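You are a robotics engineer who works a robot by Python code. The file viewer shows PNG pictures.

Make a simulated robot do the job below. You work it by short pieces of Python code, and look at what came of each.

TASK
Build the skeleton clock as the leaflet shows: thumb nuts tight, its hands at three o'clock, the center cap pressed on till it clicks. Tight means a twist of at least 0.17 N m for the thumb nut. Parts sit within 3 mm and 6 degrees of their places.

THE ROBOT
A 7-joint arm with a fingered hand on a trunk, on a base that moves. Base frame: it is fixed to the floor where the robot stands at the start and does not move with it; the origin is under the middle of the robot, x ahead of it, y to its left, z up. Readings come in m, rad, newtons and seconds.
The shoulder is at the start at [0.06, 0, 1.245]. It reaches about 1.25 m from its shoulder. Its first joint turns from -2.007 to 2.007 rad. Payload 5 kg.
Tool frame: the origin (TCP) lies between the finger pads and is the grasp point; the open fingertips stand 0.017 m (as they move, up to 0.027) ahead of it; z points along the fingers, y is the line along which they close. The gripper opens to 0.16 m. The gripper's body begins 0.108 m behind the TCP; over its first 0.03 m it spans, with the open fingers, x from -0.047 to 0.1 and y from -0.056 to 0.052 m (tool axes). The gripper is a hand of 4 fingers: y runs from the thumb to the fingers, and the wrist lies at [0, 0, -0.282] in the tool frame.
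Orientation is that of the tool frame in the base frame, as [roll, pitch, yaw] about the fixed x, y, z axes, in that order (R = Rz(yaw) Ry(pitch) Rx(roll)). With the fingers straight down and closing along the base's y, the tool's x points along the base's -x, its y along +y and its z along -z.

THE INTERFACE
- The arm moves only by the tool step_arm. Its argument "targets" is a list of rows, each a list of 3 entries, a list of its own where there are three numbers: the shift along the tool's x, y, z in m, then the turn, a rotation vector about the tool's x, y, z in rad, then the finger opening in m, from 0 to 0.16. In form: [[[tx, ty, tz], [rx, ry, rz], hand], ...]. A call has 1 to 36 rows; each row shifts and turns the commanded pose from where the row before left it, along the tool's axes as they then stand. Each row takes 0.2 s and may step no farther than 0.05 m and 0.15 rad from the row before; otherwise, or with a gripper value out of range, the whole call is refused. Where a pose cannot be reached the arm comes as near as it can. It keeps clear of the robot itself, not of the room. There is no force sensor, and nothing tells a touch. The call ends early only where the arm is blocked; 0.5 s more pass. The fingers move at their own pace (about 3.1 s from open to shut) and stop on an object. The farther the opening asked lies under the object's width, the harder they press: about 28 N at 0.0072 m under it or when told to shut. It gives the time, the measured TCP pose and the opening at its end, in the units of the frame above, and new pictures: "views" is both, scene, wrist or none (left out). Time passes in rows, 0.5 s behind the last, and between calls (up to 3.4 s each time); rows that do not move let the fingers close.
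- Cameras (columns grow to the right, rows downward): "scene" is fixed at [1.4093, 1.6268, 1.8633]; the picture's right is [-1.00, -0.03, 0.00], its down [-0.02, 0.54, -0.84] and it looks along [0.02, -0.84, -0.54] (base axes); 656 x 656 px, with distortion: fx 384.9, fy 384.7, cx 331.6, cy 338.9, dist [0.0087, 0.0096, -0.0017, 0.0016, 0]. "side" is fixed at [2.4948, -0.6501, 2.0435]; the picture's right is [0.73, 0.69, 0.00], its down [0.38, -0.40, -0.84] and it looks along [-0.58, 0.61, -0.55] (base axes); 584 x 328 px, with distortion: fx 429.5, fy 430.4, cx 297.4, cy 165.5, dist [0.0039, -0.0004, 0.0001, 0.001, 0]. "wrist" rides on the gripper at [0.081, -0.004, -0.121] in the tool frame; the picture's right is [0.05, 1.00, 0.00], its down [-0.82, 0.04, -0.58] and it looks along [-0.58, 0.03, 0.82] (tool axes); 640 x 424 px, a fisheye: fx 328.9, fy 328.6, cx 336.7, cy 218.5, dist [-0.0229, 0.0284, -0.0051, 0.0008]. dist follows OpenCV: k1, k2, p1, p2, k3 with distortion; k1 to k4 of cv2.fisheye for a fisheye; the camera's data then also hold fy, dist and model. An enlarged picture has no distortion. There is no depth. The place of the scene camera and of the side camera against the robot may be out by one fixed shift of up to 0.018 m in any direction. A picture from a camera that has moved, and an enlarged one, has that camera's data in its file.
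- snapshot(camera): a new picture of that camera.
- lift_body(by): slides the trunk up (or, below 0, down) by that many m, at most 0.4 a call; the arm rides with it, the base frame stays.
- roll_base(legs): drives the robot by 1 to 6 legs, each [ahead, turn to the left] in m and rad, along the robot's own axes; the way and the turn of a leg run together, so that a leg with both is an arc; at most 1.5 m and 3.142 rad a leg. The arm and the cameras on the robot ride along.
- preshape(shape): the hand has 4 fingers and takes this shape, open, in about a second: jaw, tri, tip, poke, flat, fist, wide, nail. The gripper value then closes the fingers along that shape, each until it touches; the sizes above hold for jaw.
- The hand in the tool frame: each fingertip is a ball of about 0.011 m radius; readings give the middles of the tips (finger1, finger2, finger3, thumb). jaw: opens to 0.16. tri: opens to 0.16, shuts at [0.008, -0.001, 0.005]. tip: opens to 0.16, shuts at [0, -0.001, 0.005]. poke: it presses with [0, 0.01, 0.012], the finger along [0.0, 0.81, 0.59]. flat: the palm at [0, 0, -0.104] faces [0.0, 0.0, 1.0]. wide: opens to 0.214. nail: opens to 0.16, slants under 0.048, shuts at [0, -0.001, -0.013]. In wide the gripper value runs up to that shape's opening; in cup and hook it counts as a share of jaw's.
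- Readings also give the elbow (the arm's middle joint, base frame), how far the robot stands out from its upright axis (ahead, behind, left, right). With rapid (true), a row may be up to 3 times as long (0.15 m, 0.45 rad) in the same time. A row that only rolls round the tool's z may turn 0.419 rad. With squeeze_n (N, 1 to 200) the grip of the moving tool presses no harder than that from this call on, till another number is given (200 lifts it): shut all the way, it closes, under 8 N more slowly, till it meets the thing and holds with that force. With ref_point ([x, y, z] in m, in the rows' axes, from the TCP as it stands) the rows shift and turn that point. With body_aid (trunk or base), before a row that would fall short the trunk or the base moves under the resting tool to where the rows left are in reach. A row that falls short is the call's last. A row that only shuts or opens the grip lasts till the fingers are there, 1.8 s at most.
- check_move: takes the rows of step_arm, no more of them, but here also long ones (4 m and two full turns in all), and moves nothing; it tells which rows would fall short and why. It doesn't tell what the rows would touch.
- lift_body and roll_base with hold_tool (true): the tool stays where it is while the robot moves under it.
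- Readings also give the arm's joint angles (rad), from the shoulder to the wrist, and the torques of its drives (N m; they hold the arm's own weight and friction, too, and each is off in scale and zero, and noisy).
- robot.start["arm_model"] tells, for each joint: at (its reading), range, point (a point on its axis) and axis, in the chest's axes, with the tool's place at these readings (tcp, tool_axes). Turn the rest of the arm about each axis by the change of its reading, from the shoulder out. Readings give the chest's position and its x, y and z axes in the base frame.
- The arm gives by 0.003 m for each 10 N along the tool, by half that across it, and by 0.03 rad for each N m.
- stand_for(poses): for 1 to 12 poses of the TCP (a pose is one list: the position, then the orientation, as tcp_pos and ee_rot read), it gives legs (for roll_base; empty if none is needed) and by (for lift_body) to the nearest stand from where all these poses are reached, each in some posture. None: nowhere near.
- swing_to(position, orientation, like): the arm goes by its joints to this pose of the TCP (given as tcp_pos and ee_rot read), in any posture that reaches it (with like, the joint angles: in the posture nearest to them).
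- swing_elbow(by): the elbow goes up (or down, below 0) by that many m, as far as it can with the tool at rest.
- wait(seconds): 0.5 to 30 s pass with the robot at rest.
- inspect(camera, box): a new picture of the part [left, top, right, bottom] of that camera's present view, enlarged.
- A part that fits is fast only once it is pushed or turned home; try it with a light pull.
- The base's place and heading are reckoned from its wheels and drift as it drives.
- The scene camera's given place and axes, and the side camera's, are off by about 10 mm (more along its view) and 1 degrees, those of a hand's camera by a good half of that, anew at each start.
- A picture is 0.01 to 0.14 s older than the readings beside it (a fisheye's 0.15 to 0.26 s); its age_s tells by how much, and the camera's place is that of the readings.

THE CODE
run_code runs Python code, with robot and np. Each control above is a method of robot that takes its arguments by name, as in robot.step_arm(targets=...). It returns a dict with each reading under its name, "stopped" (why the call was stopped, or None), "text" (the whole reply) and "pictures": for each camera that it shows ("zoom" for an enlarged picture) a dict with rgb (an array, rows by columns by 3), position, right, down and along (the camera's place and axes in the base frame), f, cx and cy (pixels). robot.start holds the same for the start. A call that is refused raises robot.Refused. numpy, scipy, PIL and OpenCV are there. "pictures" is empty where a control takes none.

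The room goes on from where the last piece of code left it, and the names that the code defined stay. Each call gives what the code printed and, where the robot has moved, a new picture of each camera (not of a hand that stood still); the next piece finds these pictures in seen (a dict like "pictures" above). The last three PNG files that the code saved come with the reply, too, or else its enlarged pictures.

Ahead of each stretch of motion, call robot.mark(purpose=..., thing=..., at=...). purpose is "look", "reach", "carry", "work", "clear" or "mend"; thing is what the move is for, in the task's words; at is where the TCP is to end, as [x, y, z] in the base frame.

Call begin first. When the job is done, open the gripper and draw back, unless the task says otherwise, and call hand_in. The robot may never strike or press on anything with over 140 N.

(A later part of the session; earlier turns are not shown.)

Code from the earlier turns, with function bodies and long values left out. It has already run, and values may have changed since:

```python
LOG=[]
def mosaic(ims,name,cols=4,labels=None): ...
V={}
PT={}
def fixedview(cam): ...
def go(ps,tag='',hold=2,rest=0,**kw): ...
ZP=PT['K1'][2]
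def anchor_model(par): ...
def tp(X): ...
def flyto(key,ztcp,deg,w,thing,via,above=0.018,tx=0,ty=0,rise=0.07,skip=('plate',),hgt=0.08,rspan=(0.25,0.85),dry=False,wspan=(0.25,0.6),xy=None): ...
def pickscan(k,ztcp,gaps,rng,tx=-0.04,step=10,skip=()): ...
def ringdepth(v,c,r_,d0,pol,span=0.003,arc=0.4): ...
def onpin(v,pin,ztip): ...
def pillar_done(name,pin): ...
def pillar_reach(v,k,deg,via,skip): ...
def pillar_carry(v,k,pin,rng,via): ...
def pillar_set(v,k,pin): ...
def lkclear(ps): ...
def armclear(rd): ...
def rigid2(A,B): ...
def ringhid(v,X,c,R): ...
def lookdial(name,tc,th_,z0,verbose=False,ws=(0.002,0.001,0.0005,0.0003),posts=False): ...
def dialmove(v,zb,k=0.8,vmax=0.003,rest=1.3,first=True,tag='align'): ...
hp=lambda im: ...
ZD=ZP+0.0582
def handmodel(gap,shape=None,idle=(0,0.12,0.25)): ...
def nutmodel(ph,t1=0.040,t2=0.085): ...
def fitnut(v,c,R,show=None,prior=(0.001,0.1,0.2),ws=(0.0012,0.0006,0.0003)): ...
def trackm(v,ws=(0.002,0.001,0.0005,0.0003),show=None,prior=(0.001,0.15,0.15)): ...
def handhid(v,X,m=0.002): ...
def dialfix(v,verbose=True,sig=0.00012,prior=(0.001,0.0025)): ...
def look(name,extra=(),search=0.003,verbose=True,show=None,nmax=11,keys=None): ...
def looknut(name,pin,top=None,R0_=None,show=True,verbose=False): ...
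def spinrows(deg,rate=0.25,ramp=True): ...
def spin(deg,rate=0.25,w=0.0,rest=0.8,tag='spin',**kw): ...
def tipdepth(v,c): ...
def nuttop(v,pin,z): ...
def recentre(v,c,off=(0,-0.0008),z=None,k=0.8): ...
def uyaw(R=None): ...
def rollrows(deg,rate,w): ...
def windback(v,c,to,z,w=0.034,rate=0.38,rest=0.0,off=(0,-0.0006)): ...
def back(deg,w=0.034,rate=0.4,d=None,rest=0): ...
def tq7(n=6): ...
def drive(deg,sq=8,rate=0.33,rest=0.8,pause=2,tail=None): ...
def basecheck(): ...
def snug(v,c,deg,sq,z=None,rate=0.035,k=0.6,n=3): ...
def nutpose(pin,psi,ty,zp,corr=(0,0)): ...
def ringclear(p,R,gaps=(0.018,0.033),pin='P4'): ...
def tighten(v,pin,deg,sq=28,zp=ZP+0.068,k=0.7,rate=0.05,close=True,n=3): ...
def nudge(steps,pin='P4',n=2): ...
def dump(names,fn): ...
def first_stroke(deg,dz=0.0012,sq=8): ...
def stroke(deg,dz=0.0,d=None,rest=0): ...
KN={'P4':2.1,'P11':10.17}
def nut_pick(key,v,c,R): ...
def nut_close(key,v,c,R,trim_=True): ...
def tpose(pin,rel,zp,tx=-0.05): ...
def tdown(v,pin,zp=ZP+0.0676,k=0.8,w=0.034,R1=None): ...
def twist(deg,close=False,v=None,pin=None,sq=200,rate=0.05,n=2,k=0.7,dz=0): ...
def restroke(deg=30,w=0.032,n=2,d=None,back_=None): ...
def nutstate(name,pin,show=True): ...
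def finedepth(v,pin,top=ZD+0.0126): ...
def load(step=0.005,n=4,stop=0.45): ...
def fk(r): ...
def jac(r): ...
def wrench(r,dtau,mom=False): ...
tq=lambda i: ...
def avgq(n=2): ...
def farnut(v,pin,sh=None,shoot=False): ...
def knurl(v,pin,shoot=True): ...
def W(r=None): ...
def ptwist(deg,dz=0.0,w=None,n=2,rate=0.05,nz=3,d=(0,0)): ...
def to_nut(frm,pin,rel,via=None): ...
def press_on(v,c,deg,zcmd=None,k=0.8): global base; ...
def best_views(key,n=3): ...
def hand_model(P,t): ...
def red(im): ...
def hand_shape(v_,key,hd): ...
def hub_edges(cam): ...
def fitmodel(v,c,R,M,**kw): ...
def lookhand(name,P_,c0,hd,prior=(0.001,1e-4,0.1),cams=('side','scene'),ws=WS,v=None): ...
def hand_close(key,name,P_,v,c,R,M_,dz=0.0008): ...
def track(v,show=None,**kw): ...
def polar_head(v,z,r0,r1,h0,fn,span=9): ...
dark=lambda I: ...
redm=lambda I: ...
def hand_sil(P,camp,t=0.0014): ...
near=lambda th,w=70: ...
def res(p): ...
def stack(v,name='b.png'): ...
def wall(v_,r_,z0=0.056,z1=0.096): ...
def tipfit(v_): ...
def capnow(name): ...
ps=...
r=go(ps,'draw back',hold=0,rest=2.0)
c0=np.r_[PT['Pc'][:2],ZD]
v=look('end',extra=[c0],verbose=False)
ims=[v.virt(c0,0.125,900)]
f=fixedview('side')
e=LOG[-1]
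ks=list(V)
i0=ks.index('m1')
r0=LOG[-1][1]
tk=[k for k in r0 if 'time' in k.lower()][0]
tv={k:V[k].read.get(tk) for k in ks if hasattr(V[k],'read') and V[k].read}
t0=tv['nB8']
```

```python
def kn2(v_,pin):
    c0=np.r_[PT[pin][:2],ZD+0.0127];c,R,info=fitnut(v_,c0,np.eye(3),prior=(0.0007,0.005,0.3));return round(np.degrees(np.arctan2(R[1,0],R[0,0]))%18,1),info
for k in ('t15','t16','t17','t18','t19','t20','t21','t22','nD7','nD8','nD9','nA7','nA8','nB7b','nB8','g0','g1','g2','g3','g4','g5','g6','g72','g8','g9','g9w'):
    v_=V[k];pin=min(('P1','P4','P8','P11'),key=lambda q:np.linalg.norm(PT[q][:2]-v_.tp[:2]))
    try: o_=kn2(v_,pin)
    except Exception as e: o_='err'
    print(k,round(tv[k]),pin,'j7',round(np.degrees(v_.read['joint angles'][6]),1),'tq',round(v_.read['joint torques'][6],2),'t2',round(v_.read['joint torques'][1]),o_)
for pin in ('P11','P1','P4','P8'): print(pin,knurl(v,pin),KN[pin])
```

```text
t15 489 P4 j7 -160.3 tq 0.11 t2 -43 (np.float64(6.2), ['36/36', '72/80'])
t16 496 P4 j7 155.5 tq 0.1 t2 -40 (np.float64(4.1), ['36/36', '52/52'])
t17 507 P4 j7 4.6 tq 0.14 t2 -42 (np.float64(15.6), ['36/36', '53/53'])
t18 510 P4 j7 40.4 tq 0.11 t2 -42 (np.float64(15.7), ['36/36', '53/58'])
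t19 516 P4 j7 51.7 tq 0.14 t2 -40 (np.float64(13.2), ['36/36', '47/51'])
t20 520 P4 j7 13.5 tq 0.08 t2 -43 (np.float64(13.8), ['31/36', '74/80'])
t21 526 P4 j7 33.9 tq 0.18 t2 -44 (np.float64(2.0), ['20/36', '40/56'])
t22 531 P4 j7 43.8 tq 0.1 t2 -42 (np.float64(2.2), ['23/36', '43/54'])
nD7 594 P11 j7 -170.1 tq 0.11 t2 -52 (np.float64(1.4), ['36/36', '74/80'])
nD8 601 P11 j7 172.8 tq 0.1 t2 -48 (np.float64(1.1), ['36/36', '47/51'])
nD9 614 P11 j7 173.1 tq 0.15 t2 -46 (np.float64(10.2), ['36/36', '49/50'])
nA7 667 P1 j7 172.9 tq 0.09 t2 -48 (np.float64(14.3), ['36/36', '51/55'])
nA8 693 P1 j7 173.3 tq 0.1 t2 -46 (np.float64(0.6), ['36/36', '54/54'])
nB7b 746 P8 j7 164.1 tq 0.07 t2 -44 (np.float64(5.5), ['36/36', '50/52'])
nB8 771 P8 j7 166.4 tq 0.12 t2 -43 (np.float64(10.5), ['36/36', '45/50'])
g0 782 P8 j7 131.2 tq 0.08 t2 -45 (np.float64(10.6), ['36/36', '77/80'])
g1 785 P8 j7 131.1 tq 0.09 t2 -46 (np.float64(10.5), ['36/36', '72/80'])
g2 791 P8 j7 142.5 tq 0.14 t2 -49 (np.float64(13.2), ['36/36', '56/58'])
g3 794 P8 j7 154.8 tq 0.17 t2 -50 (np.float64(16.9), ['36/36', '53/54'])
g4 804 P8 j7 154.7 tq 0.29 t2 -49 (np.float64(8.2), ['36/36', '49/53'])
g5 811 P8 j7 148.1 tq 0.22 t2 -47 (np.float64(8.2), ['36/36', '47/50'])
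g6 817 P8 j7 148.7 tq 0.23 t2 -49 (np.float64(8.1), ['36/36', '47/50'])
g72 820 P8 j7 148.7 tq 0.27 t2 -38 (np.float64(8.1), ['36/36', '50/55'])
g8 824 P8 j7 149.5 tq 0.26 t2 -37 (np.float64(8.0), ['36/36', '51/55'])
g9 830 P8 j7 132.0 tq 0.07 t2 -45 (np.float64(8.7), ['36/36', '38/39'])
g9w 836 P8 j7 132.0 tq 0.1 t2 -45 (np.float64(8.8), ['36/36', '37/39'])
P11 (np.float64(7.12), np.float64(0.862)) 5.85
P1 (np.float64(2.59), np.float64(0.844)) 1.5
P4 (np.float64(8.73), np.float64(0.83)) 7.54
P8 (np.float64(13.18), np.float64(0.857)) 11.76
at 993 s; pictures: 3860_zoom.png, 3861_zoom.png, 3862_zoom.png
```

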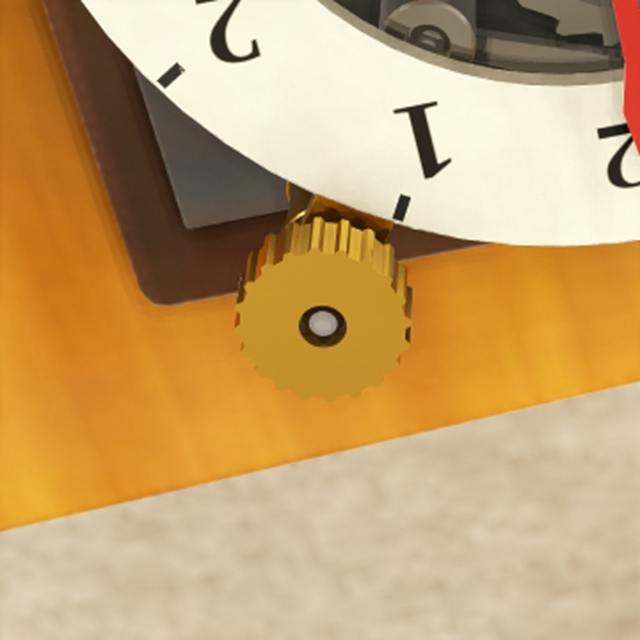

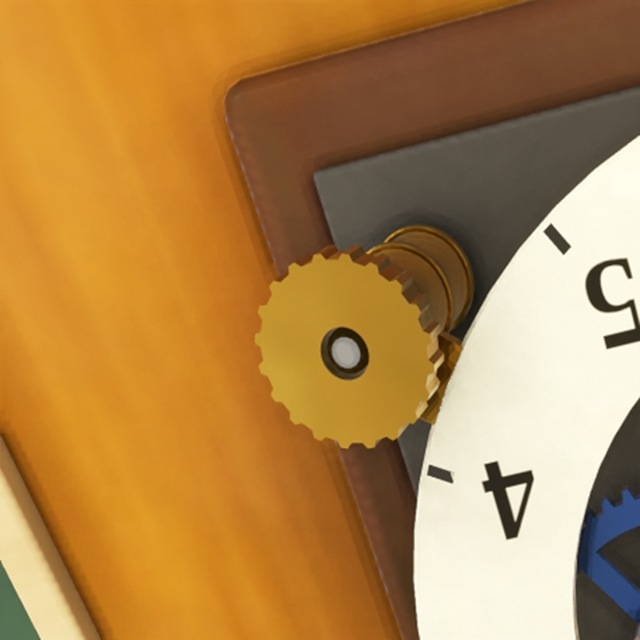

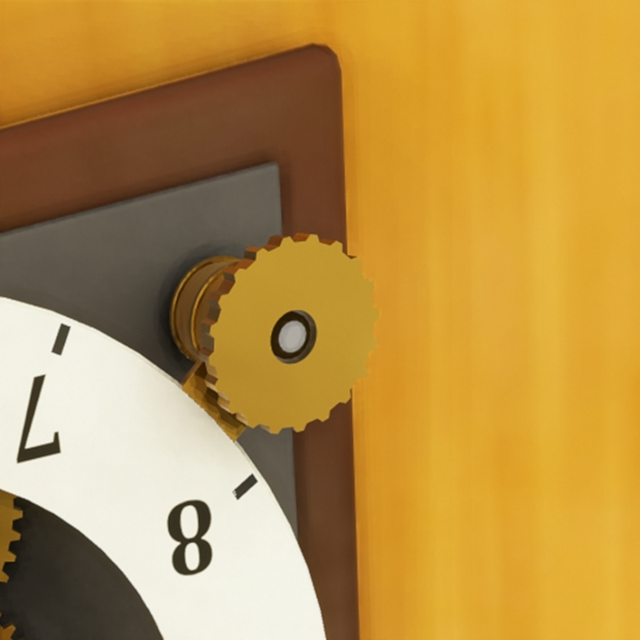

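```python
late=sorted([(t_,k) for k,t_ in tv.items() if t_ and 836<t_<905])
for t_,k in late:
    v_=V[k];pin=min(('P1','P4','P8','P11'),key=lambda q:np.linalg.norm(PT[q][:2]-v_.tp[:2]))
    if np.linalg.norm(PT[pin][:2]-v_.tp[:2])>0.02: continue
    try: o_=kn2(v_,pin)[0]
    except Exception as e: o_='err'
    print(k,round(t_),pin,'j7',round(np.degrees(v_.read['joint angles'][6]),1),'tq',round(v_.read['joint torques'][6],2),'t2',round(v_.read['joint torques'][1]),o_)
for tag,r_ in LOG:
    if 836<r_[tk]<895 and 'joint torques' in r_:
        print(tag[:7],round(r_[tk]),round(np.degrees(r_['joint angles'][6]),1),round(r_['joint torques'][6],2),round(r_['joint torques'][1]),end=' | ')
```

```text
h0 838 P8 j7 131.8 tq 0.06 t2 -37 8.7
h1 841 P8 j7 139.7 tq 0.31 t2 -25 0.2
h2 843 P8 j7 145.3 tq 0.36 t2 -25 11.8
h3 849 P4 j7 41.6 tq 0.06 t2 -43 5.0
h4 854 P4 j7 69.1 tq 0.37 t2 -22 7.5
h5 860 P1 j7 -26.4 tq 0.07 t2 -50 0.6
h6 868 P1 j7 32.4 tq 0.29 t2 -28 8.5
h7 870 P1 j7 41.7 tq 0.33 t2 -26 1.4
h8 878 P11 j7 -89.4 tq 0.06 t2 -51 11.8
h9 884 P11 j7 -34.4 tq 0.35 t2 -28 5.8
press 837 131.8 0.04 -36 | wait 838 131.8 0.06 -37 | press a 840 139.7 0.33 -25 | wait 840 139.7 0.34 -24 | wait 841 139.7 0.31 -25 | press a 842 145.3 0.4 -25 | wait 842 145.3 0.36 -25 | wait 843 145.3 0.36 -25 | to nut 848 41.5 0.1 -44 | wait 849 41.6 0.06 -43 | press a 854 69.1 0.38 -22 | wait 854 69.1 0.36 -22 | wait 854 69.1 0.37 -22 | to nut 859 -26.4 0.1 -51 | wait 860 -26.4 0.07 -50 | press a 867 32.4 0.21 -28 | wait 867 32.4 0.31 -28 | wait 868 32.4 0.29 -28 | press a 869 41.7 0.35 -26 | wait 870 41.7 0.35 -26 | wait 870 41.7 0.33 -26 | to nut 876 -89.5 0.13 -52 | wait 878 -89.4 0.06 -51 | press a 883 -34.5 0.28 -27 | wait 884 -34.4 0.35 -28 | wait 884 -34.4 0.35 -28 | off 886 -48.2 0.11 -50 | preshap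 887 -48.1 0.1 -49 | to hour 890 -95.7 0.15 -44 | wait 892 -95.6 0.08 -44 | down 894 -95.6 0.05 -44 | wait 895 -95.5 0.11 -44 |
at 993 s; pictures: none, as the robot has not moved
```

Request:
hand_in()

```text
Handed in.
```

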